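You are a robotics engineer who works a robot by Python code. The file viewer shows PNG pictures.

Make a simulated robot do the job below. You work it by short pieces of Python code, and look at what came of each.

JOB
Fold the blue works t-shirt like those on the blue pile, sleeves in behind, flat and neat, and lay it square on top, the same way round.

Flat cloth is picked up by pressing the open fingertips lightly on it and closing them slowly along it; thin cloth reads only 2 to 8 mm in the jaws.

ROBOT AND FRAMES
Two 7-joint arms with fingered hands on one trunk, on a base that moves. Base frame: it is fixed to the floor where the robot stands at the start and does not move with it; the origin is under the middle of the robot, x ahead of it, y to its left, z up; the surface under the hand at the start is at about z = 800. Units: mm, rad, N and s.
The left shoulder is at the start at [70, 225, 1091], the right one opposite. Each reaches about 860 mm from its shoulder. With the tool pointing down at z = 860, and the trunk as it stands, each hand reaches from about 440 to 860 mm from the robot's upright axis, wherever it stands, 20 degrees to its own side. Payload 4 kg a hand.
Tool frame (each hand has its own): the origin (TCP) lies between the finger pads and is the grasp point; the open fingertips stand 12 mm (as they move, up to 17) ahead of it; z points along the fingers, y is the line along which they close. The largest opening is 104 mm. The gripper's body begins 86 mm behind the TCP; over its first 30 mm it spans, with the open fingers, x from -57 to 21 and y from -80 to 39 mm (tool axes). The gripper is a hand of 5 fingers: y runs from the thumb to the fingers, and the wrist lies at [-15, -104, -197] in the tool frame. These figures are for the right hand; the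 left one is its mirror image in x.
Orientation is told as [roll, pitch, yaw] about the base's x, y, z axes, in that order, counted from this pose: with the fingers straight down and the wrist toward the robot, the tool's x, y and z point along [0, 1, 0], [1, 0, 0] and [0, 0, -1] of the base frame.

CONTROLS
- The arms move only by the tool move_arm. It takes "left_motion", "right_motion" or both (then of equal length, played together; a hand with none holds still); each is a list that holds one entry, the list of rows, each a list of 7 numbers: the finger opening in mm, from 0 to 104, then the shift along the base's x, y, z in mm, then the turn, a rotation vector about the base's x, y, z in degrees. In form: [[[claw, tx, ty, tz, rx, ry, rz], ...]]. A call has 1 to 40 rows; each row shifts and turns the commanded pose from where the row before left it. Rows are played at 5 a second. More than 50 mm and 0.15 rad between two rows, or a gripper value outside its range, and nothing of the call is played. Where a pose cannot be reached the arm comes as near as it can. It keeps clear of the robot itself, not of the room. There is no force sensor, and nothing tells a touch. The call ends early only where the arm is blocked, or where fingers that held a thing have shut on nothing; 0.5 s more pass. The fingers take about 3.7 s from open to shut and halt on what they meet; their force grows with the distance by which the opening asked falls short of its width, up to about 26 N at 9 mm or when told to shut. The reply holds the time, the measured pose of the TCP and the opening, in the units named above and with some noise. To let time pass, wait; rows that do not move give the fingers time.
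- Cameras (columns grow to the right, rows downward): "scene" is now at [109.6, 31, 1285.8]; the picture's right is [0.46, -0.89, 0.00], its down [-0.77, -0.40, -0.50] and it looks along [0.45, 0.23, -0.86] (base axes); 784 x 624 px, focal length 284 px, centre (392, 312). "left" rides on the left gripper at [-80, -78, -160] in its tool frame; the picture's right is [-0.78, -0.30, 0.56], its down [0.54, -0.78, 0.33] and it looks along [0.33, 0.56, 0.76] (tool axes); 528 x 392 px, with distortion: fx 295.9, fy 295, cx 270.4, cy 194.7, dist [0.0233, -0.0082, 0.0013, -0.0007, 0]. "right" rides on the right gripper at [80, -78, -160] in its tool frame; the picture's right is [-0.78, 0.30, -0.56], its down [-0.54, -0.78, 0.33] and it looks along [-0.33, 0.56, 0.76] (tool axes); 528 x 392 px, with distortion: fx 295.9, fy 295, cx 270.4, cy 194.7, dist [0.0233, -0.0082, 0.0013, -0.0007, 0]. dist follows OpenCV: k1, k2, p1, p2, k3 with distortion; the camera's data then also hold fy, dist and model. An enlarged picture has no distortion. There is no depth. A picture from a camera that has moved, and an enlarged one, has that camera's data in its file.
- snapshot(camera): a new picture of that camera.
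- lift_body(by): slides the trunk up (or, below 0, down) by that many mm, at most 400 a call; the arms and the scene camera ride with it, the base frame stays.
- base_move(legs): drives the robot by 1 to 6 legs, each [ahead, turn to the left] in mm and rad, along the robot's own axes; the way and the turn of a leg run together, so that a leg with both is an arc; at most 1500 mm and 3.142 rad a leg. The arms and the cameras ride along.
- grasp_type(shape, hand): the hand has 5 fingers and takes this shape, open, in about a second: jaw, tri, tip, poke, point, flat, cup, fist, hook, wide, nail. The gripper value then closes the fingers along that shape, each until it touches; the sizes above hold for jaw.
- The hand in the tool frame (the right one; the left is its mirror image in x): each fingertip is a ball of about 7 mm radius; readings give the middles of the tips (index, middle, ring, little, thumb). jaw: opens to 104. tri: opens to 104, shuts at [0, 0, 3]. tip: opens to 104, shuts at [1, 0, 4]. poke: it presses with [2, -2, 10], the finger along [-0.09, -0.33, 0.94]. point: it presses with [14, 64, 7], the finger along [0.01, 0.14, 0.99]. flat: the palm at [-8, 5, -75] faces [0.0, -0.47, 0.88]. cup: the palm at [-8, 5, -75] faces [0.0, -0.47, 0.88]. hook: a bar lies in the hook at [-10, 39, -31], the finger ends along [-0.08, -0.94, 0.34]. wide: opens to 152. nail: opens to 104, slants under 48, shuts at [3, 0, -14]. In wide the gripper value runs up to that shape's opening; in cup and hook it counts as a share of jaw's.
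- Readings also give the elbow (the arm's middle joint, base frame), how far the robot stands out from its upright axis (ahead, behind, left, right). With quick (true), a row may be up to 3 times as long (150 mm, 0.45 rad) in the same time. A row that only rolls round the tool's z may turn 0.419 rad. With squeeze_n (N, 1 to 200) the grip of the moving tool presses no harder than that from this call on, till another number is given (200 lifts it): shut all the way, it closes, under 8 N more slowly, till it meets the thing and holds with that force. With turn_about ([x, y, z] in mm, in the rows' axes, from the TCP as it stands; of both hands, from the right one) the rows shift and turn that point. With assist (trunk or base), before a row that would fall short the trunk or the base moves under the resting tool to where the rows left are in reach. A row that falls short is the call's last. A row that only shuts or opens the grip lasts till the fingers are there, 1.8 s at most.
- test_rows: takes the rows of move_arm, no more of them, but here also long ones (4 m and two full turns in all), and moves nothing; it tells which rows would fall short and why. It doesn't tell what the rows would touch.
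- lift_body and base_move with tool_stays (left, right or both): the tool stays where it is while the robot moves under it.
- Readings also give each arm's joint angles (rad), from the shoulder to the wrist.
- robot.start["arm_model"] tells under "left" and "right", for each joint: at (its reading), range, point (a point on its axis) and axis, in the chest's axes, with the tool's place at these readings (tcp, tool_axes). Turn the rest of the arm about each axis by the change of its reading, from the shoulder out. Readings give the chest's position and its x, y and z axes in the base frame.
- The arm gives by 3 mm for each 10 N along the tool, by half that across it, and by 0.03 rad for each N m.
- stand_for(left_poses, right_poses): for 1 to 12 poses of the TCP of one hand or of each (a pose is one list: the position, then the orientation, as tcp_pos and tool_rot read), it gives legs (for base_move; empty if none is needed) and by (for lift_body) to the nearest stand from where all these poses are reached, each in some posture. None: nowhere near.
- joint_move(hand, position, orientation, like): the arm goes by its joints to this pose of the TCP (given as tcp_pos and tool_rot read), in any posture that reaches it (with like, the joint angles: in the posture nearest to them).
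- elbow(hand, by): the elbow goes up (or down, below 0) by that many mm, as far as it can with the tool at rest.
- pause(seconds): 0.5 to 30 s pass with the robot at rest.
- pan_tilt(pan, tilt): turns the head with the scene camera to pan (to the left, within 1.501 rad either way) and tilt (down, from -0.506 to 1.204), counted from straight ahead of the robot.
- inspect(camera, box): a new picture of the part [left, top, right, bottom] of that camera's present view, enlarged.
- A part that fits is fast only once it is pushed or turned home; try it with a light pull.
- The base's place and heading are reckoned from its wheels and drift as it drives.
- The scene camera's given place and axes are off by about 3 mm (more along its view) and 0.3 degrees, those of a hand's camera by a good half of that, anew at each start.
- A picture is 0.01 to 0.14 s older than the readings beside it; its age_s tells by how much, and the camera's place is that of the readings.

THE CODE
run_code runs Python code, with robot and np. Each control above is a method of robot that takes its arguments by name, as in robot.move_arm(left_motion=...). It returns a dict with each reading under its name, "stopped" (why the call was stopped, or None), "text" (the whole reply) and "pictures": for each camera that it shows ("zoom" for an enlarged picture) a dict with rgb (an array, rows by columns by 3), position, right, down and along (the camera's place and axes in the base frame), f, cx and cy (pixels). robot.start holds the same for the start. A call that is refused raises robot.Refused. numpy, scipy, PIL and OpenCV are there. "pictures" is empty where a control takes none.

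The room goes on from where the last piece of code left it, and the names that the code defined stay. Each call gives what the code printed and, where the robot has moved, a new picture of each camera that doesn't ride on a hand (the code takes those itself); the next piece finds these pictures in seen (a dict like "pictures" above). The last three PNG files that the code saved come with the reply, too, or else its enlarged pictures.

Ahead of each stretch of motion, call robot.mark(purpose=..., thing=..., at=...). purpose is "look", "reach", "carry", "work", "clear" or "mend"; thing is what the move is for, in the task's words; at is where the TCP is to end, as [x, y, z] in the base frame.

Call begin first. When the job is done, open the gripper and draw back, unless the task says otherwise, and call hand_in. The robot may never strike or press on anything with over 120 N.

Request:
begin()

```text
The code runs in /workdir/runs/start0.
clock: 0.0
left_tcp_pos: [393.0, 367.7, 1016.8]
left_tool_rot: [0.0, 0.002, 0.002]
left_width: 103.7
left_shape: jaw
left_fingertips: [[-5.4, 57.7, 3.1], [11.3, 59.0, 3.9], [28.1, 60.1, 0.0], [43.2, 57.5, -18.6], [0.2, -59.4, 2.0]]
left_joint angles: [0.323, 1.271, 0.356, 2.307, 1.372, -1.775, 0.618]
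left_elbow: [117.0, 542.0, 1011.0]
right_tcp_pos: [495.6, -44.9, 1059.3]
right_tool_rot: [0.0, 0.0, 0.0]
right_width: 103.7
right_shape: jaw
right_fingertips: [[6.0, 58.0, 3.1], [-11.5, 59.3, 3.4], [-28.2, 58.8, -1.0], [-43.2, 56.8, -18.7], [-0.5, -59.2, 1.8]]
right_joint angles: [1.881, 0.482, -1.382, 1.932, -1.84, 1.7, -1.738]
right_elbow: [356.0, -361.0, 1187.0]
trunk travel left (down, up): [-586.0, 354.0]
robot x, y, heading: [1.3, 0.3, -0.003]
stands out: [570.0, 270.0, 620.0, 430.0]
chest position: [0.2, 0.2, 1091.1]
chest axes: [[1.0, 0.0, -0.0001], [0.0, 1.0, -0.0001], [0.0001, 0.0001, 1.0]]
head pan, tilt: [0.478, 1.044]
at 0 s; pictures: scene
```

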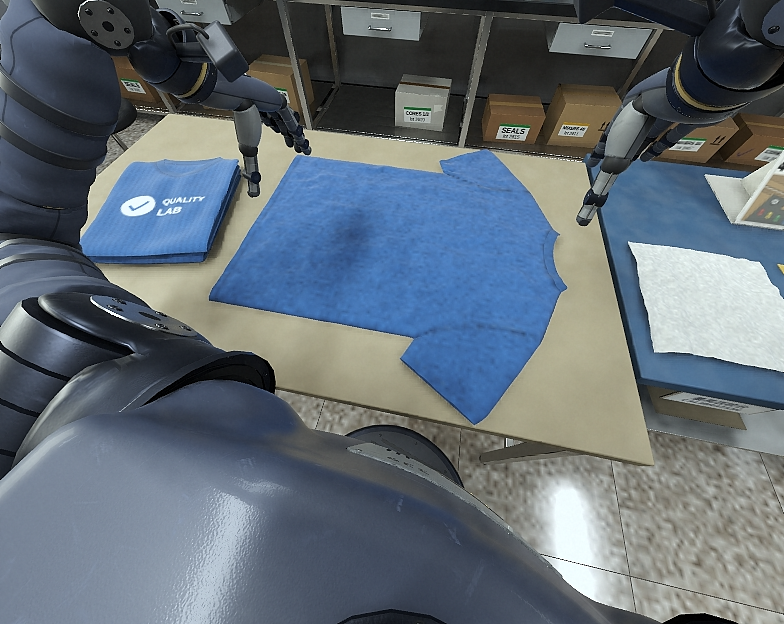

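```python
import numpy as np, cv2
from PIL import Image
print(robot.start.keys())
p=robot.start['pictures']['scene']
print({k:v for k,v in p.items() if k!='rgb'})
print(robot.start['arm_model'])
r=robot.inspect(camera='scene',box=[60,130,280,290])
z=r['pictures']['zoom']; print({k:v for k,v in z.items() if k!='rgb'}, z['rgb'].shape)
Image.fromarray(z['rgb']).save('a.png')
r=robot.inspect(camera='scene',box=[190,110,610,440])
z2=r['pictures']['zoom']
Image.fromarray(z2['rgb']).save('b.png')
```

```text
dict_keys(['stopped', 'text', 'clock', 'left_tcp_pos', 'left_tool_rot', 'left_width', 'left_shape', 'left_fingertips', 'left_joint angles', 'left_elbow', 'right_tcp_pos', 'right_tool_rot', 'right_width', 'right_shape', 'right_fingertips', 'right_joint angles', 'right_elbow', 'trunk travel left (down, up)', 'robot x, y, heading', 'stands out', 'chest position', 'chest axes', 'head pan, tilt', 'pictures', 'arm_model'])
{'position': array([ 109.6,   31. , 1285.8]), 'right': array([ 4.607e-01, -8.876e-01,  1.000e-04]), 'down': array([-0.7671, -0.3981, -0.5031]), 'along': array([ 0.4465,  0.2317, -0.8643]), 'f': 283.8, 'cx': 392.0, 'cy': 312.0, 'age_s': 0.038}
{'left': {'at': [0.32236, 1.2713, 0.35692, 2.30802, 1.37113, -1.77552, 0.61697], 'range': [[-1.15192, 2.96706], [-0.40143, 2.56563], [-2.56563, 2.56563], [0.03491, 2.51327], [-2.86234, 2.86234], [-2.00713, 2.00713], [-3.00197, 3.00197]], 'point': [[69.9, 154.8, 0.1], [69.9, 224.8, 0.1], [79.1, 319.4, -27.6], [116.4, 542.2, -79.9], [179.5, 501.6, -12.1], [288.5, 382.3, 123.3], [321.5, 382.3, 79.4]], 'axis': [[0.0, -1.0, -0.0001], [0.9484, 0.0, 0.317], [-0.0935, -0.9555, 0.2796], [0.6151, -0.2763, -0.7384], [-0.5168, 0.5661, -0.6423], [-0.4616, -0.816, -0.3479], [-0.601, -0.0008, 0.7993]], 'slides': [False, False, False, False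, False, False, False], 'tcp': [392.7, 367.4, -74.0], 'tool_axes': [[-0.001, 1.0, 0.0002], [1.0, 0.001, -0.0011], [-0.0011, 0.0002, -1.0]]}, 'right': {'at': [1.88094, 0.48241, -1.3816, 1.9326, -1.83958, 1.7003, -1.73817], 'range': [[-1.15192, 2.96706], [-0.40143, 2.56563], [-2.56563, 2.56563], [0.03491, 2.51327], [-2.86234, 2.86234], [-2.00713, 2.00713], [-3.00197, 3.00197]], 'point': [[69.9, -155.2, 0.1], [69.9, -225.2, 0.0], [153.4, -271.1, 26.8], [355.8, -360.9, 95.6], [379.5, -266.4, 123.0], [390.8, -60.2, 165.6], [423.9, -60.2, 121.7]], 'axis': [[0.0, -1.0, -0.0001], [0.3053, 0.0001, -0.9523], [0.8436, -0.464, 0.2704], [-0.3829, -0.1668, 0.9086], [0.0535, 0.9779, 0.2021], [-0.7874, 0.1657, -0.5937], [0.602, 0.0, -0.7985]], 'slides': [False, False, False, False, False, False, False], 'tcp': [495.3, -45.3, -31.6], 'tool_axes': [[-0.0007, 1.0, -0.0005], [1.0, 0.0007, 0.0003], [0.0003, -0.0005, -1.0]]}}
{'position': array([ 109.6,   31. , 1285.8]), 'right': array([ 4.607e-01, -8.876e-01,  1.000e-04]), 'down': array([-0.7671, -0.3981, -0.5031]), 'along': array([ 0.4465,  0.2317, -0.8643]), 'f': 1011.4, 'cx': 1183.1, 'cy': 675.5, 'age_s': 0.038} (624, 784, 3)
at 0 s; pictures: a.png, b.png
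```

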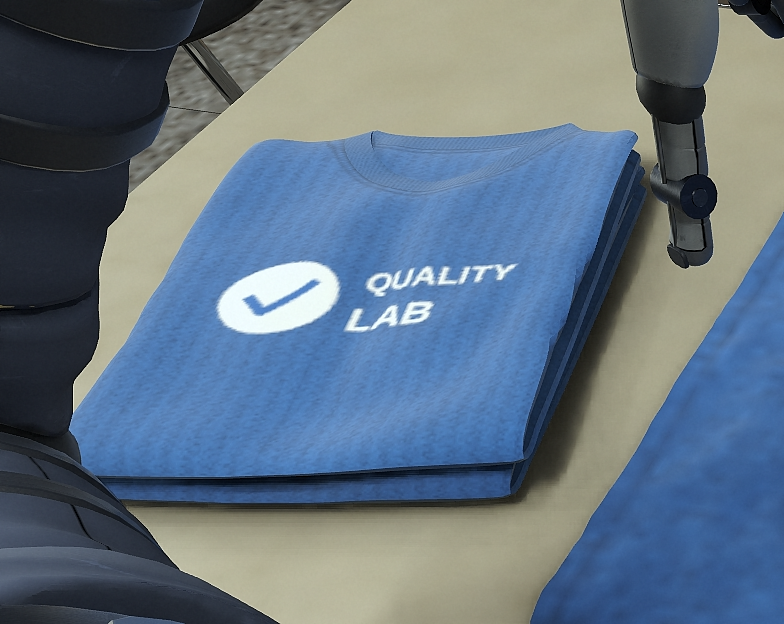

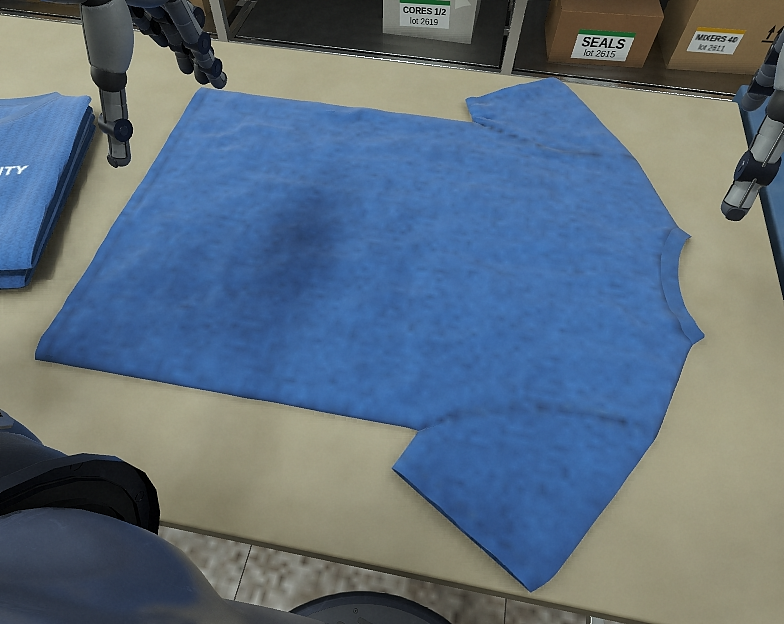

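```python
def ray(p,u,v):
    if 'dist' in p and p['dist'] is not None:
        K=np.array([[p['f'],0,p['cx']],[0,p.get('fy',p['f']),p['cy']],[0,0,1]])
        xy=cv2.undistortPoints(np.array([[[u,v]]],float),K,np.array(p['dist'],float))[0,0]
    else:
        xy=[(u-p['cx'])/p['f'],(v-p['cy'])/p['f']]
    d=np.array(p['along'])+xy[0]*np.array(p['right'])+xy[1]*np.array(p['down'])
    return d
def hit(p,u,v,z=800):
    d=ray(p,u,v);o=np.array(p['position']);t=(z-o[2])/d[2];return o+t*d
def proj(p,P):
    P=np.asarray(P,float);d=P-np.array(p['position'])
    x=d@np.array(p['right']);y=d@np.array(p['down']);w=d@np.array(p['along'])
    w=np.where(w<1,1e-3,w)
    x=x/w;y=y/w
    if 'dist' in p and p['dist'] is not None:
        k1,k2,p1,p2,k3=p['dist'];r2=x*x+y*y;r2c=np.minimum(r2,3)
        k=1+k1*r2c+k2*r2c**2
        x,y=x*k+2*p1*x*y+p2*(r2+2*x*x),y*k+p1*(r2+2*y*y)+2*p2*x*y
    return np.stack([p['f']*x+p['cx'],p.get('fy',p['f'])*y+p['cy']],-1)
def top(p,xr=(100,900),yr=(-300,1000),z=800,s=1.0,grid=50,name=None):
    # image: up=+x, left=+y
    xs=np.arange(xr[1],xr[0],-1/s);ys=np.arange(yr[1],yr[0],-1/s)
    X,Y=np.meshgrid(xs,ys,indexing='ij')
    uv=proj(p,np.stack([X,Y,np.full_like(X,z)],-1)).astype(np.float32)
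    im=cv2.remap(p['rgb'],uv[...,0]-0.5*0,uv[...,1]-0.5*0,cv2.INTER_CUBIC)
    im=np.ascontiguousarray(im)
    if grid:
        ov=im.copy()
        for x in range(int(np.ceil(xr[0]/grid))*grid,xr[1],grid):
            r=int(round((xr[1]-x)*s));cv2.line(ov,(0,r),(im.shape[1],r),(255,255,0),1)
        for y in range(int(np.ceil(yr[0]/grid))*grid,yr[1],grid):
            c=int(round((yr[1]-y)*s));cv2.line(ov,(c,0),(c,im.shape[0]),(255,255,0),1)
        im=cv2.addWeighted(ov,0.3,im,0.7,0)
        for x in range(int(np.ceil(xr[0]/grid))*grid,xr[1],grid):
            r=int(round((xr[1]-x)*s));cv2.putText(im,str(x),(2,r-2),0,0.4,(255,0,0),1)
        for y in range(int(np.ceil(yr[0]/grid))*grid,yr[1],grid):
            c=int(round((yr[1]-y)*s));cv2.putText(im,str(y),(c+1,12),0,0.4,(255,0,0),1)
    if name: Image.fromarray(im).save(name)
    return im
p0=robot.snapshot(camera='scene')['pictures']['scene']
top(p0,name='a.png');
for c in ['left','right']:
    q=robot.snapshot(camera=c)['pictures'][c]
    print({k:v for k,v in q.items() if k!='rgb'})
    Image.fromarray(q['rgb']).save(c+'.png')
    globals()['q'+c]=q
```

```text
{'position': array([ 315.9,  287.5, 1177.8]), 'right': array([-0.2952, -0.7761, -0.5572]), 'down': array([-0.7777,  0.534 , -0.3317]), 'along': array([ 0.5549,  0.3355, -0.7612]), 'f': 295.9, 'cx': 270.4, 'cy': 194.7, 'fy': 295.0, 'dist': array([ 0.0233, -0.0082,  0.0013, -0.0007,  0.    ]), 'model': 'radial', 'age_s': 0.034}
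{'position': array([ 417.8,   35.3, 1219.5]), 'right': array([ 0.2965, -0.7759,  0.5569]), 'down': array([-0.7759, -0.5357, -0.3333]), 'along': array([ 0.5568, -0.3333, -0.7608]), 'f': 295.9, 'cx': 270.4, 'cy': 194.7, 'fy': 295.0, 'dist': array([ 0.0233, -0.0082,  0.0013, -0.0007,  0.    ]), 'model': 'radial', 'age_s': 0.032}
at 0 s; pictures: a.png, left.png, right.png
```

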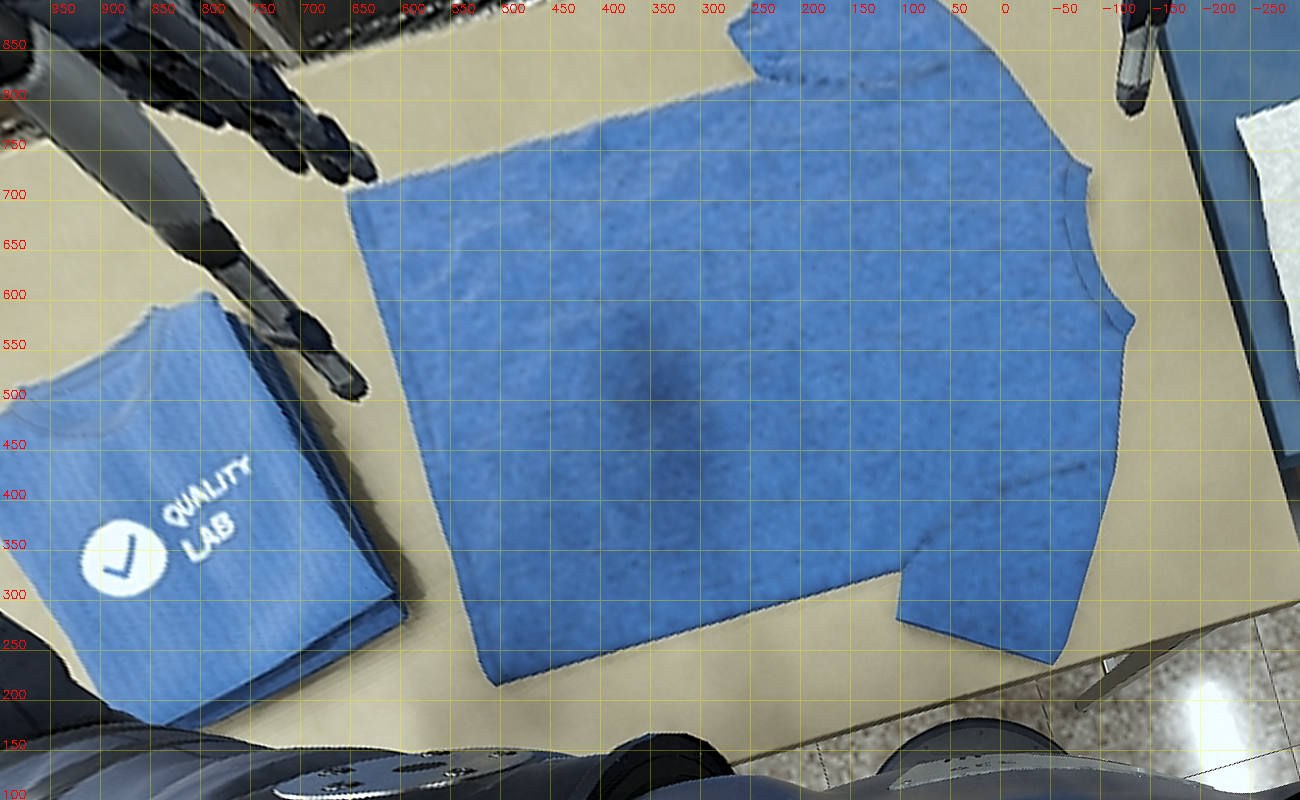

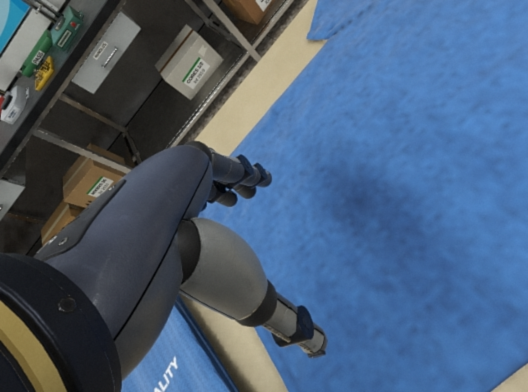

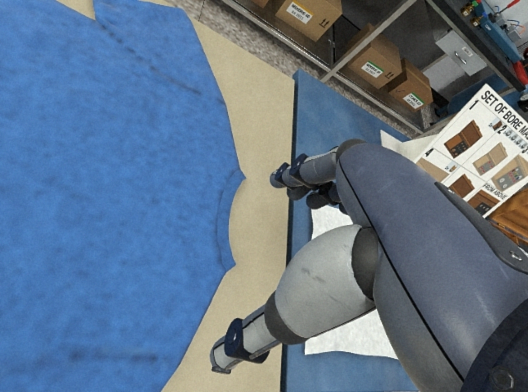

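```python
def zoom(cam,box,name=None):
    z=robot.inspect(camera=cam,box=list(box))['pictures']['zoom']
    if name: Image.fromarray(z['rgb']).save(name)
    return z
za=zoom('scene',[385,320,555,440],'a.png')
zb=zoom('scene',[150,200,280,310],'b.png')
zc=zoom('scene',[490,200,610,310],'c.png')
```

```text
at 0 s; pictures: a.png, b.png, c.png
```

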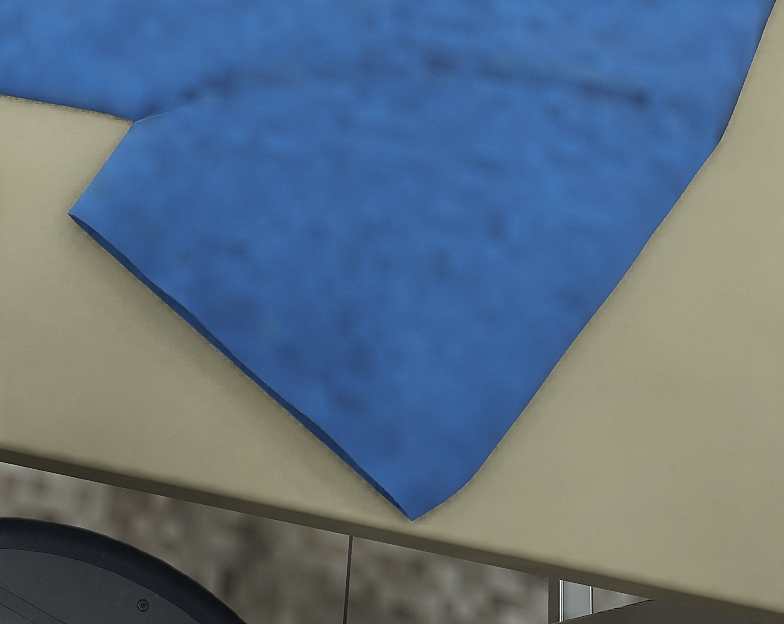

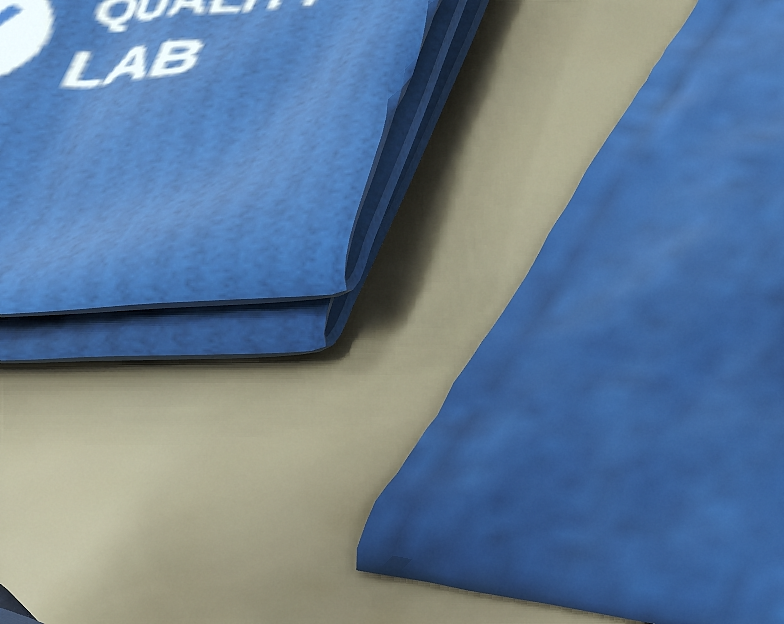

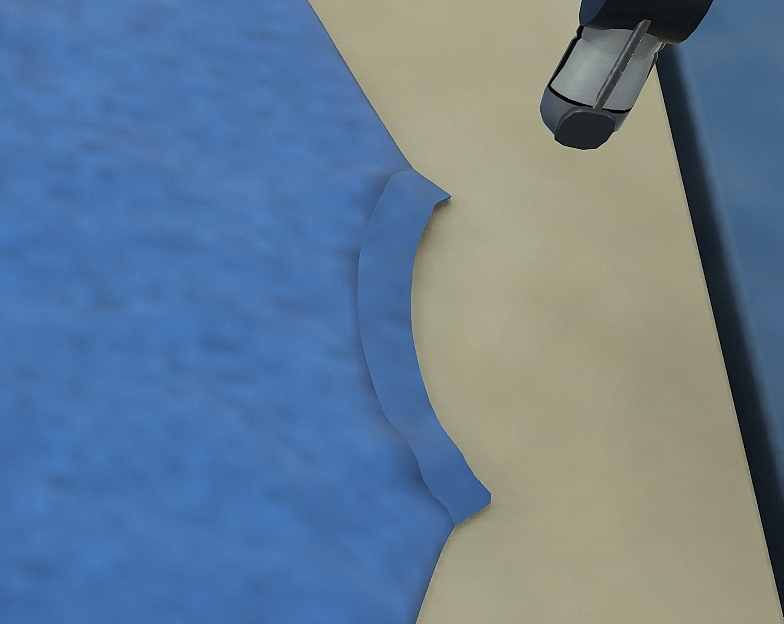

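```python
zr=zoom('right',[180,140,340,290],'a.png')
zl=zoom('left',[110,250,300,392],'b.png')
zl2=zoom('left',[260,0,400,100],'c.png')
def tri(*obs):
    A=np.zeros((3,3));b=np.zeros(3)
    for p,u,v in obs:
        d=ray(p,u,v);d=d/np.linalg.norm(d);M=np.eye(3)-np.outer(d,d);A+=M;b+=M@np.array(p['position'])
    X=np.linalg.solve(A,b)
    res=[]
    for p,u,v in obs:
        d=ray(p,u,v);d=d/np.linalg.norm(d);w=X-np.array(p['position']);res.append(np.linalg.norm(w-d*(w@d)))
    return X.round(1),np.round(res,1)
print(zr['rgb'].shape)
```

```text
(393, 528, 3)
at 0 s; pictures: a.png, b.png, c.png
```

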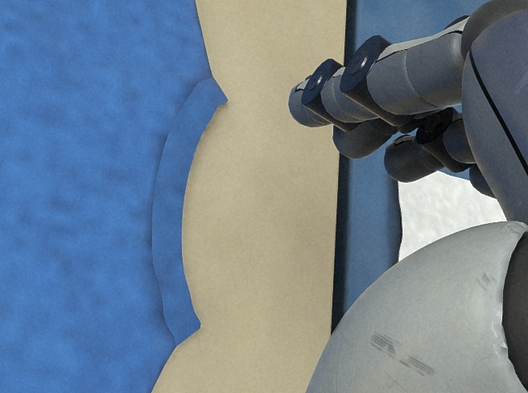

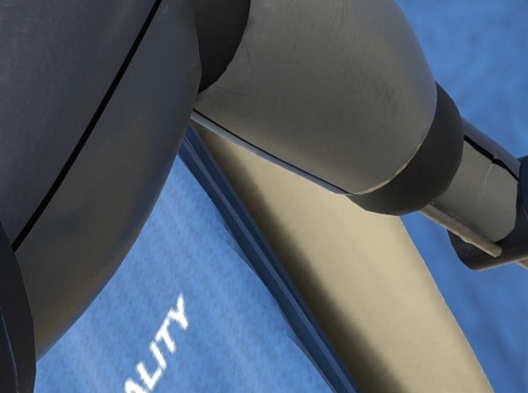

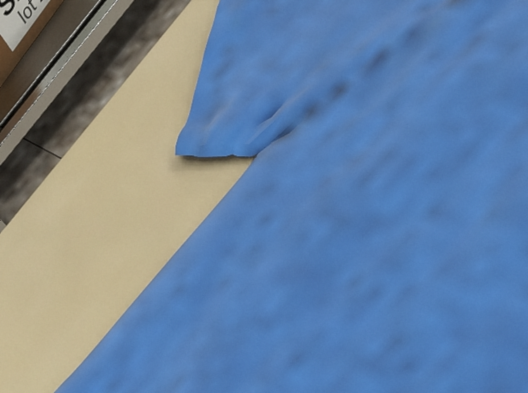

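```python
print(tri((zc,451,198),(zr,228,102)))
print(tri((zc,491,499),(zr,201,326)))
print(tri((zc,455,525),(zr,177,346)))
print('sleeve corner',tri((z2,466,99),(zl2,175,154)))
print('armpit',tri((z2,473,122),(zl2,256,157)))
print('Y top right',tri((z,517,264),(zl,182,293)))
print('Y bottom',tri((z,497,283),(zl,187,329)))
# table edges
for uv in [(275,389),(653,463)]: print(hit(p0,*uv))
for uv in [(310,129),(585,158),(168,113),(97,167)]: print(hit(p0,*uv))
```

```text
(array([716.3, -90.7, 810. ]), array([0.5, 0.5]))
(array([ 572.4, -133.3,  808. ]), array([0.4, 0.4]))
(array([ 555.3, -124.2,  807.6]), array([0.3, 0.3]))
sleeve corner (array([843.8, 264.6, 810.9]), array([4.4, 4.4]))
armpit (array([804.6, 236.3, 806.7]), array([3.7, 3.7]))
Y top right (array([412.1, 670.3, 848.9]), array([5.9, 5.9]))
Y bottom (array([396.3, 676.6, 842.8]), array([5.9, 5.9]))
[133.11378893 268.65371642 800.        ]
[ 307.90518605 -310.81277084  800.        ]
[836.63470878 701.19985329 800.        ]
[1075.93619029  -97.09470276  800.        ]
[ 699.05163404 1181.3133274   800.        ]
[ 397.18695628 1116.98768177  800.        ]
at 0 s; pictures: none, as the robot has not moved
```

```python
TH=np.radians(16.75)
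EU=np.array([np.cos(TH),np.sin(TH),0]);EV=np.array([-np.sin(TH),np.cos(TH),0]);EZ=np.array([0,0,1.])
def W(u,v,z=800): return u*EU+v*EV+z*EZ
def T(P): P=np.asarray(P,float); return np.array([P@EU,P@EV,P[...,2]]).T
def tmap(ps,ur=(150,1050),vr=(-450,1050),z=805,s=1.0,grid=50,name=None,marks=()):
    if isinstance(ps,dict): ps=[ps]
    us=ur[1]-(np.arange(int((ur[1]-ur[0])*s)))/s;vs=vr[1]-(np.arange(int((vr[1]-vr[0])*s)))/s
    U,V=np.meshgrid(us,vs,indexing='ij')
    P=U[...,None]*EU+V[...,None]*EV+z*EZ
    im=np.zeros(U.shape+(3,),np.uint8)
    for p in ps:
        uv=proj(p,P).astype(np.float32)
        h,w=p['rgb'].shape[:2]
        m=(uv[...,0]>1)&(uv[...,0]<w-1)&(uv[...,1]>1)&(uv[...,1]<h-1)
        t=cv2.remap(p['rgb'],uv[...,0]-0.5,uv[...,1]-0.5,cv2.INTER_CUBIC)
        im[m]=t[m]
    raw=im.copy()
    if grid:
        ov=im.copy()
        for x in range(int(np.ceil(ur[0]/grid))*grid,ur[1],grid):
            r=int(round((ur[1]-x)*s));cv2.line(ov,(0,r),(im.shape[1],r),(255,255,0),1)
        for y in range(int(np.ceil(vr[0]/grid))*grid,vr[1],grid):
            c=int(round((vr[1]-y)*s));cv2.line(ov,(c,0),(c,im.shape[0]),(255,255,0),1)
        im=cv2.addWeighted(ov,0.25,im,0.75,0)
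        for x in range(int(np.ceil(ur[0]/grid))*grid,ur[1],grid):
            r=int(round((ur[1]-x)*s));cv2.putText(im,str(x),(2,r-2),0,0.4,(255,0,0),1)
        for y in range(int(np.ceil(vr[0]/grid))*grid,vr[1],grid):
            c=int(round((vr[1]-y)*s));cv2.putText(im,str(y),(c+1,12),0,0.4,(255,0,0),1)
    for (u,v) in marks:
        cv2.circle(im,(int((vr[1]-v)*s),int((ur[1]-u)*s)),4,(255,0,0),1)
    if name: Image.fromarray(im).save(name)
    return raw
def mosaic(ur=(150,1050),vr=(-450,1050),z=805,tile=(196,156)):
    base=robot.snapshot(camera='scene')['pictures']['scene']
    U,V=np.meshgrid(np.linspace(*ur,30),np.linspace(*vr,30))
    uv=proj(base,U[...,None]*EU+V[...,None]*EV+z*EZ).reshape(-1,2)
    uv=uv[(uv[:,0]>0)&(uv[:,0]<784)&(uv[:,1]>0)&(uv[:,1]<624)]
    x0,y0=np.maximum(uv.min(0)-5,0);x1,y1=np.minimum(uv.max(0)+5,[784,624])
    ps=[base]
    nx=int(np.ceil((x1-x0)/(tile[0]-6)));ny=int(np.ceil((y1-y0)/(tile[1]-6)))
    for i in range(nx):
        for j in range(ny):
            a=min(x0+i*(tile[0]-6),784-tile[0]);b=min(y0+j*(tile[1]-6),624-tile[1])
            ps.append(robot.inspect(camera='scene',box=[int(a),int(b),int(a)+tile[0],int(b)+tile[1]])['pictures']['zoom'])
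    return ps
M0=mosaic()
tmap(M0,name='a.png');
tmap(M0,ur=(250,800),vr=(400,950),z=845,s=1.6,name='b.png');
```

```text
at 0 s; pictures: a.png, b.png
```

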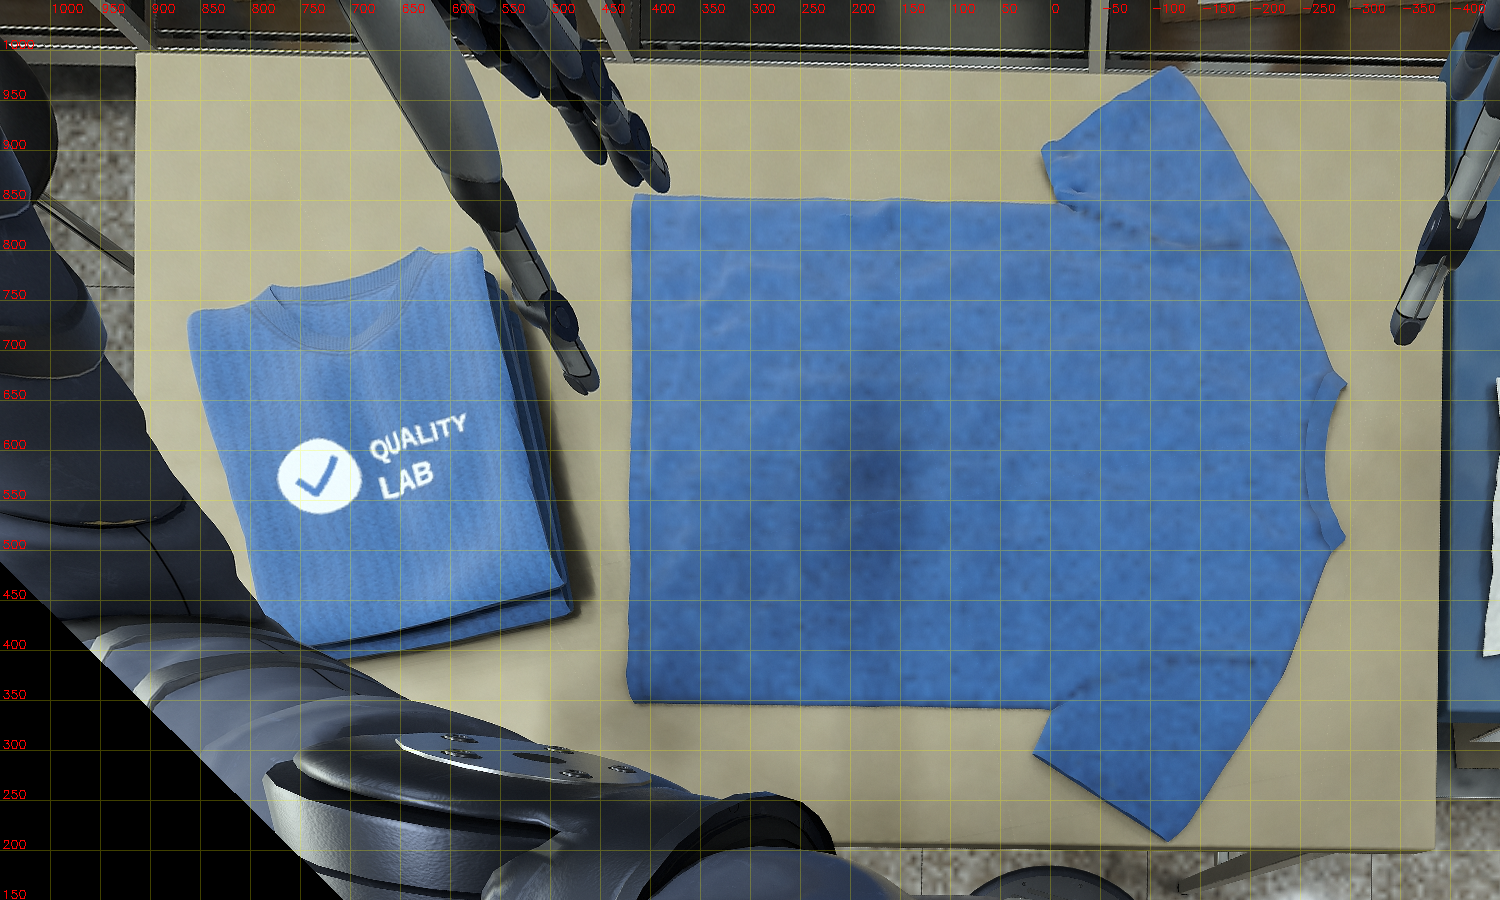

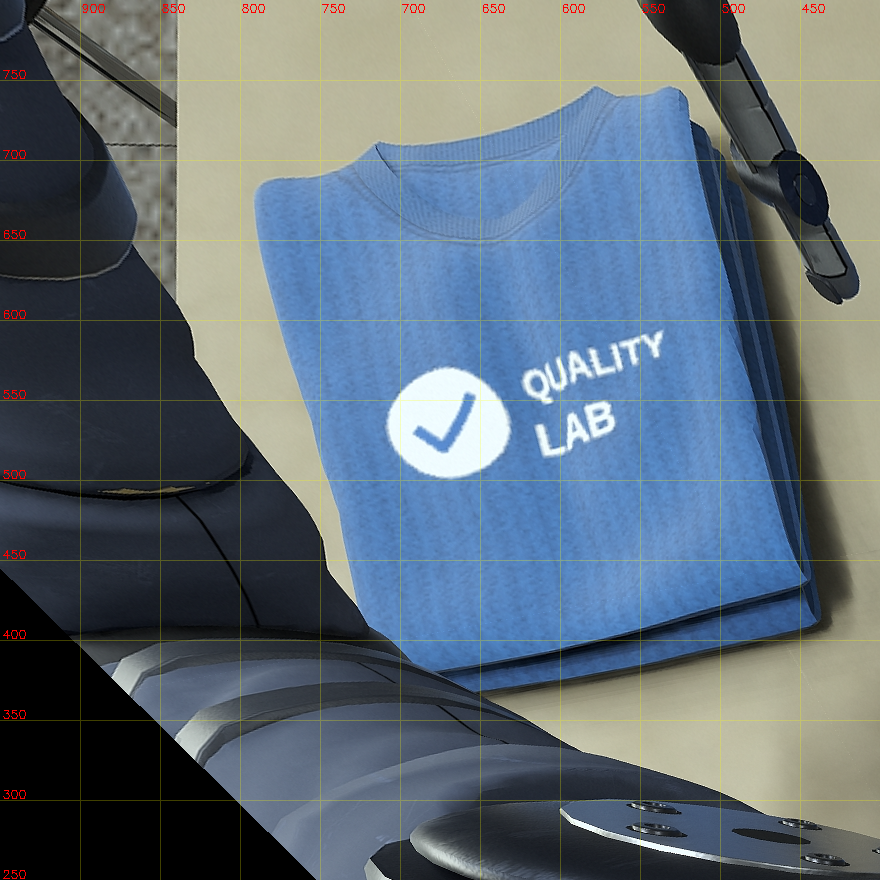

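```python
from scipy.spatial.transform import Rotation as Rot
from scipy.optimize import least_squares
TH=np.radians(15.9)
EU=np.array([np.cos(TH),np.sin(TH),0]);EV=np.array([-np.sin(TH),np.cos(TH),0])
AM=robot.start['arm_model']
R0=np.array([[0,1,0],[1,0,0],[0,0,-1.]]).T
def rodr(a,t):
    K=np.array([[0,-a[2],a[1]],[a[2],0,-a[0]],[-a[1],a[0],0]]);return np.eye(3)+np.sin(t)*K+(1-np.cos(t))*K@K
_A={h:dict(at=np.array(AM[h]['at']),pt=np.array(AM[h]['point']),ax=np.array([np.array(a)/np.linalg.norm(a) for a in AM[h]['axis']]),tcp=np.array(AM[h]['tcp']),R=np.array(AM[h]['tool_axes']).T,rg=np.array(AM[h]['range'])) for h in AM}
def fk(h,q):
    m=_A[h];R=np.eye(3);t=np.zeros(3);pts=[];axs=[]
    for i in range(7):
        pts.append(R@m['pt'][i]+t);axs.append(R@m['ax'][i])
        Ri=rodr(m['ax'][i],q[i]-m['at'][i]);ti=m['pt'][i]-Ri@m['pt'][i]
        t=R@ti+t;R=R@Ri
    return R@m['tcp']+t,R@m['R'],np.array(pts),np.array(axs)
def ik(h,P,R,q0,it=80,marg=0.05):
    m=_A[h];q=np.array(q0,float);lo=m['rg'][:,0]+marg;hi=m['rg'][:,1]-marg
    for k in range(it):
        p,Rc,pts,axs=fk(h,q)
        e=np.r_[(P-p)/300,Rot.from_matrix(R@Rc.T).as_rotvec()]
        if np.linalg.norm(e)<1e-3: break
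        J=np.r_[np.cross(axs,p-pts).T/300,axs.T]
        for rep in range(3):
            dq=J.T@np.linalg.solve(J@J.T+0.003*np.eye(6),e)
            b=((q<=lo+1e-6)&(dq<0))|((q>=hi-1e-6)&(dq>0))
            if not b.any(): break
            J[:,b]=0
        dq*=min(1,0.35/max(1e-9,np.abs(dq).max()))
        q=np.clip(q+dq,lo,hi)
    p,Rc,pts,axs=fk(h,q)
    return q,np.linalg.norm(P-p),np.linalg.norm(Rot.from_matrix(R@Rc.T).as_rotvec()),pts
def Rz(d): return Rot.from_euler('z',d,degrees=True).as_matrix()
def Rx(d): return Rot.from_euler('x',d,degrees=True).as_matrix()
def Ry(d): return Rot.from_euler('y',d,degrees=True).as_matrix()
qL=np.array(robot.start['left_joint angles']);qR=np.array(robot.start['right_joint angles'])
for dz in (-50,0,100,200,300):
    for yaw in (0,):
        ok=[]
        for x in range(100,900,25):
            q,e,er,pts=ik('right',np.array([x,-265,812-1091-dz]),Rz(yaw)@R0,qR)
            if e<2 and er<0.02: ok.append(x)
        print(dz,yaw,ok[0],ok[-1],len(ok))
p,R,pts,axs=fk('right',qR);print(pts.round(0))
print(robot.stand_for(left_poses=[list(W(840,410,812))+[0,0,TH]],right_poses=[list(W(965,-130,812))+[0,0,TH]]))
print(robot.stand_for(left_poses=[list(W(370,410,812))+[0,0,TH]],right_poses=[list(W(240,-115,812))+[0,0,TH]]))
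tmap(M0,name='a.png');
```

```text
-50 0 425 800 16
0 0 425 800 16
100 0 400 775 16
200 0 500 725 10
300 0 575 675 5
[[  70. -155.    0.]
 [  70. -225.    0.]
 [ 153. -271.   27.]
 [ 356. -361.   96.]
 [ 380. -266.  123.]
 [ 391.  -60.  166.]
 [ 424.  -60.  122.]]
{'stopped': None, 'text': 'legs: [[0.0, 0.321], [237.2, 0.0], [0.0, -0.059]]\nby: 0.0', 'legs': [[0.0, 0.321], [237.2, 0.0], [0.0, -0.059]], 'by': 0.0, 'pictures': {}}
{'stopped': None, 'text': 'legs: []\nby: 200.0', 'legs': [], 'by': 200.0, 'pictures': {}}
at 0 s; pictures: scene, a.png
```

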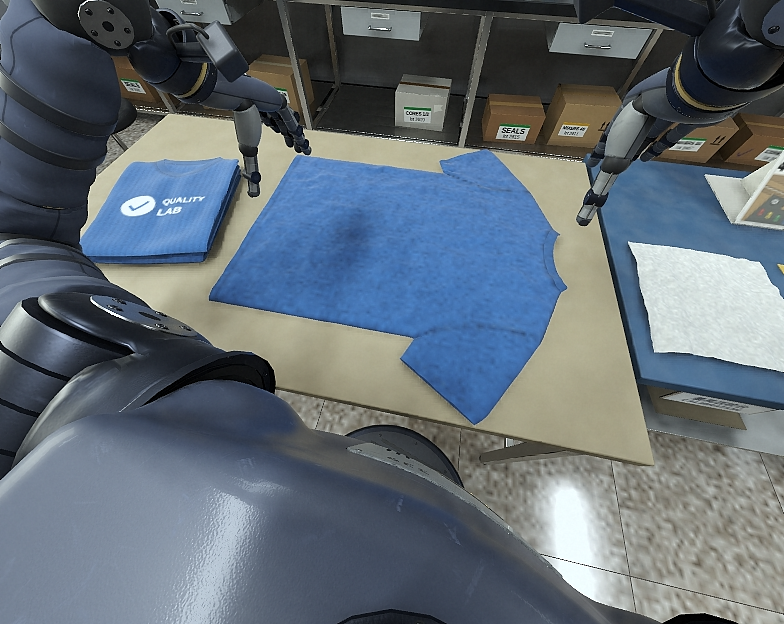

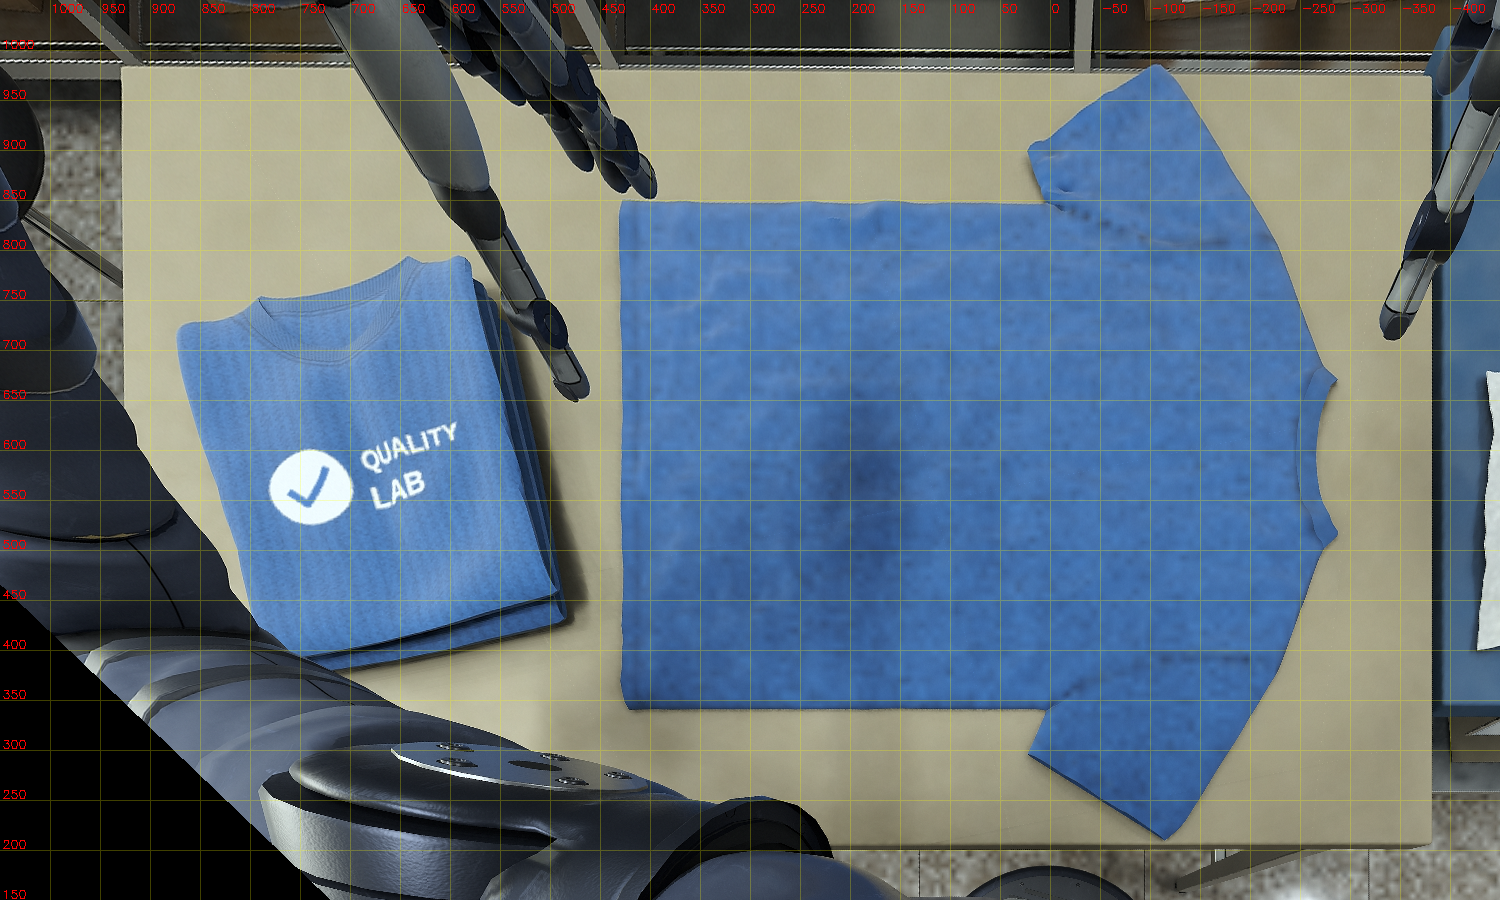

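```python
rng=np.random.default_rng(0)
def ikm(h,P,R,n=12,seeds=()):
    m=_A[h];out=[]
    for k in range(n+len(seeds)):
        q0=seeds[k] if k<len(seeds) else rng.uniform(m['rg'][:,0]*0.7,m['rg'][:,1]*0.7)
        q,e,er,pts=ik(h,P,R,q0,it=60)
        if e<1.5 and er<0.01: out.append((q,pts))
    return out
for dz in (0,200):
  for x in (200,250,300,350,400,500,650,780):
    o=ikm('right',np.array([x,-265,812-1091-dz]),R0,n=14,seeds=[qR])
    print(dz,x,len(o))
    for q,pts in o[:3]: print('    ',q.round(2),pts[3].round(0))
```

```text
0 200 0
0 250 0
0 300 0
0 350 0
0 400 0
0 500 11
     [ 1.4   1.18 -1.65  2.15 -2.36  1.09 -1.96] [ 210. -523.  -26.]
     [ 0.28  0.41 -0.06  2.15  0.36 -1.72  0.27] [ 173. -356. -285.]
     [ 0.29  0.52 -0.13  2.15  0.43 -1.68  0.38] [ 172. -386. -270.]
0 650 10
     [ 1.42  0.86 -1.6   1.55 -2.16  0.96 -2.25] [ 298. -462.  -35.]
     [ 0.75  0.54 -0.48  1.55  0.54 -1.41  0.4 ] [ 278. -388. -198.]
     [ 0.74  0.53 -0.46  1.55 -2.62  1.41 -2.76] [ 278. -385. -201.]
0 780 13
     [ 1.42  0.44 -1.52  0.72 -1.88  0.84 -2.76] [ 374. -346.  -45.]
     [ 1.14 -0.09  0.55  0.72 -0.36 -1.13 -0.3 ] [ 377. -205. -121.]
     [ 1.71  0.31 -2.49  0.72 -0.96  0.53 -2.84] [ 387. -314.   29.]
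200 200 11
     [ 2.42  1.99  2.49  2.34 -0.58 -0.94  1.56] [ -14. -521. -120.]
     [-0.9  -0.33  0.41  2.34  0.53 -0.87 -0.71] [-165. -126. -211.]
     [-0.89 -0.35  0.42  2.34 -2.6   0.88  2.41] [-161. -119. -211.]
200 250 10
     [ 1.07  1.12 -2.5   2.31 -0.45 -1.22  2.13] [ 198. -517.  -88.]
     [-0.84  0.66 -0.14  2.31 -0.12 -0.8   0.75] [-114. -424. -189.]
     [-0.71 -0.33  0.41  2.31  0.4  -0.98 -0.64] [-122. -126. -250.]
200 300 8
     [-0.57 -0.25  0.35  2.25  0.28 -1.05 -0.5 ] [ -87. -150. -281.]
     [-0.67  0.23  0.07  2.25  0.16 -0.93  0.11] [-114. -302. -264.]
     [-0.67  0.53 -0.09  2.25  0.05 -0.9   0.51] [ -91. -391. -236.]
200 350 6
     [ 2.92  2.14  2.52  2.16 -0.01 -0.95  1.12] [  44. -497. -187.]
     [ 0.37  1.18 -1.35  2.16 -0.09 -0.97  1.54] [ 125. -524. -131.]
     [ 0.68  1.19 -1.72  2.16 -0.12 -0.98  1.69] [ 157. -524. -111.]
200 400 9
     [ 0.15  1.05 -0.93  2.06  0.09 -0.94  1.21] [ 108. -503. -175.]
     [ 0.9   1.12 -1.84  2.06  0.01 -0.92  1.68] [ 193. -514. -104.]
     [ 0.14  1.05 -0.92  2.06  0.09 -0.94  1.21] [ 107. -503. -176.]
200 500 9
     [ 0.46  0.92 -1.03  1.78 -2.81  0.9  -2.11] [ 174. -476. -188.]
     [ 0.26  0.81 -0.74  1.78  0.3  -0.95  0.84] [ 146. -455. -225.]
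     [ 0.45  0.91 -1.02  1.78 -2.81  0.9  -2.12] [ 173. -476. -189.]
200 650 11
     [ 1.15  0.66 -1.78  1.17 -2.41  0.57 -2.05] [ 318. -411. -116.]
     [ 0.72  0.58 -0.95  1.17  0.55 -0.8   0.61] [ 266. -393. -207.]
     [ 0.7  -0.35  0.9   1.16  2.81  0.94  2.42] [ 282. -126. -233.]
200 780 0
at 0 s; pictures: none, as the robot has not moved
```

```python
S={'r':robot.start}
def upd(r,show=True):
    S['r']=r
    if show:
        print('t',r['clock'],'stopped',r['stopped'])
        for h in ('left','right'):
            print(' ',h,'UVZ',T(r[h+'_tcp_pos']).round(1),'rot',np.degrees(np.array(r[h+'_tool_rot'])-[0,0,TH]).round(1),'w',r[h+'_width'],'q',np.round(r[h+'_joint angles'],2))
    return r
def base_uv():
    x,y,h=S['r']['robot x, y, heading'];return T([x,y,0])[:2].round(1),round(np.degrees(h-TH),1),S['r']['chest position'][2]
def Rof(rpy): return Rot.from_euler('xyz',rpy).as_matrix()@R0
def rpy(R): return Rot.from_matrix(R@R0.T).as_euler('xyz')
def RT(yaw=0,tilt=0,roll=0):
    # table-frame yaw; tilt>0: fingers lean forward (along the hand's heading)
    return Rz(np.degrees(TH)+yaw)@Ry(-tilt)@Rx(roll)@R0
robot.mark(purpose='reach',thing='blue works t-shirt, near side',at=list(W(254,-110,860)))
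r=upd(robot.base_move(legs=[[-160,0.0],[-80,0.46]]))
r=upd(robot.lift_body(by=150,tool_stays='both'))
r=upd(robot.pan_tilt(pan=-0.05,tilt=0.85))
print(base_uv()); print(r['text'])
```

```text
t 3.4 stopped None
  left UVZ [  86.   481.4 1017.1] rot [ 0.   0.1 10.7] w 103.7 q [ 0.32  1.27  0.36  2.31  1.37 -1.78  0.62]
  right UVZ [ 263.3   94.6 1058.8] rot [ 0.   0.  10.7] w 103.7 q [ 1.88  0.48 -1.38  1.93 -1.84  1.7  -1.74]
t 6.1 stopped None
  left UVZ [  85.3  481.9 1016.5] rot [ 0.   0.1 10.7] w 103.7 q [-0.16  0.88  0.45  2.4   0.92 -1.62  0.38]
  right UVZ [ 262.9   95.1 1058.4] rot [-0.1  0.  10.7] w 103.7 q [ 1.64  0.51 -1.59  2.07 -2.16  1.55 -1.57]
t 7.5 stopped None
  left UVZ [  85.5  482.  1017.3] rot [ 0.   0.1 10.7] w 103.7 q [-0.16  0.88  0.46  2.4   0.92 -1.62  0.39]
  right UVZ [ 263.    95.2 1059.1] rot [ 0.   0.  10.7] w 103.7 q [ 1.64  0.51 -1.59  2.07 -2.16  1.55 -1.57]
(array([-234.6,   46.5]), np.float64(10.7), 1241.0)
clock: 7.5
left_tcp_pos: [-49.8, 487.0, 1017.3]
left_tool_rot: [0.0, 0.002, 0.464]
left_width: 103.7
left_shape: jaw
left_fingertips: [[-5.4, 57.7, 3.1], [11.3, 59.0, 3.9], [28.1, 60.1, 0.0], [43.2, 57.5, -18.6], [0.2, -59.4, 2.0]]
left_joint angles: [-0.159, 0.878, 0.456, 2.396, 0.922, -1.618, 0.386]
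left_elbow: [-404.0, 440.0, 1037.0]
right_tcp_pos: [226.9, 163.6, 1059.1]
right_tool_rot: [0.0, 0.0, 0.464]
right_width: 103.7
right_shape: jaw
right_fingertips: [[6.0, 58.0, 3.1], [-11.5, 59.3, 3.4], [-28.2, 58.8, -1.0], [-43.2, 56.8, -18.7], [-0.5, -59.2, 1.8]]
right_joint angles: [1.637, 0.513, -1.59, 2.07, -2.161, 1.55, -1.574]
right_elbow: [257.0, -185.0, 1260.0]
trunk travel left (down, up): [-736.0, 204.0]
robot x, y, heading: [-238.4, -19.6, 0.464]
stands out: [570.0, 270.0, 560.0, 430.0]
chest position: [-236.4, -17.9, 1241.0]
chest axes: [[0.8943, 0.4475, -0.0001], [-0.4475, 0.8943, -0.0001], [0.0001, 0.0002, 1.0]]
head pan, tilt: [-0.051, 0.852]
at 7 s; pictures: scene
```

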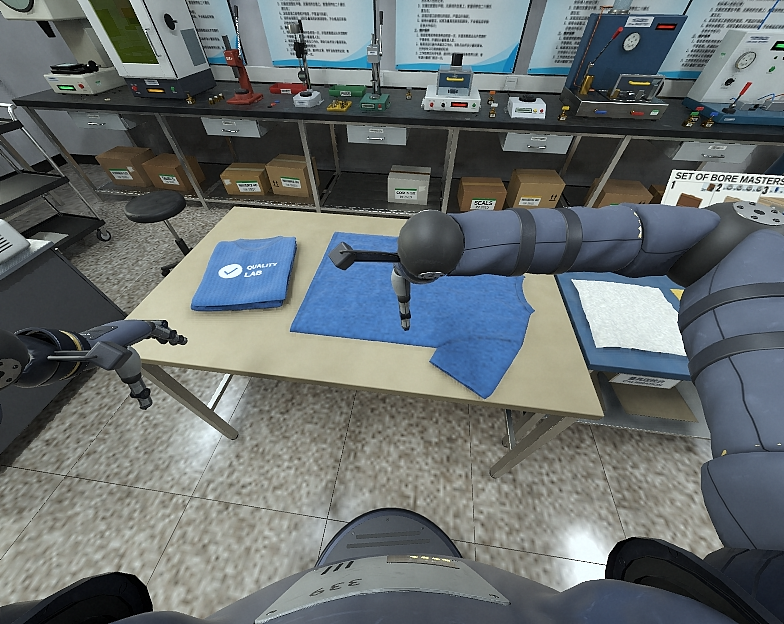

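```python
M1=mosaic()
tmap(M1,name='a.png');
zp1=zoom('scene',[180,220,311,324],'b.png')
zs1=zoom('scene',[420,320,620,430],'c.png')
```

```text
at 7 s; pictures: a.png, b.png, c.png
```

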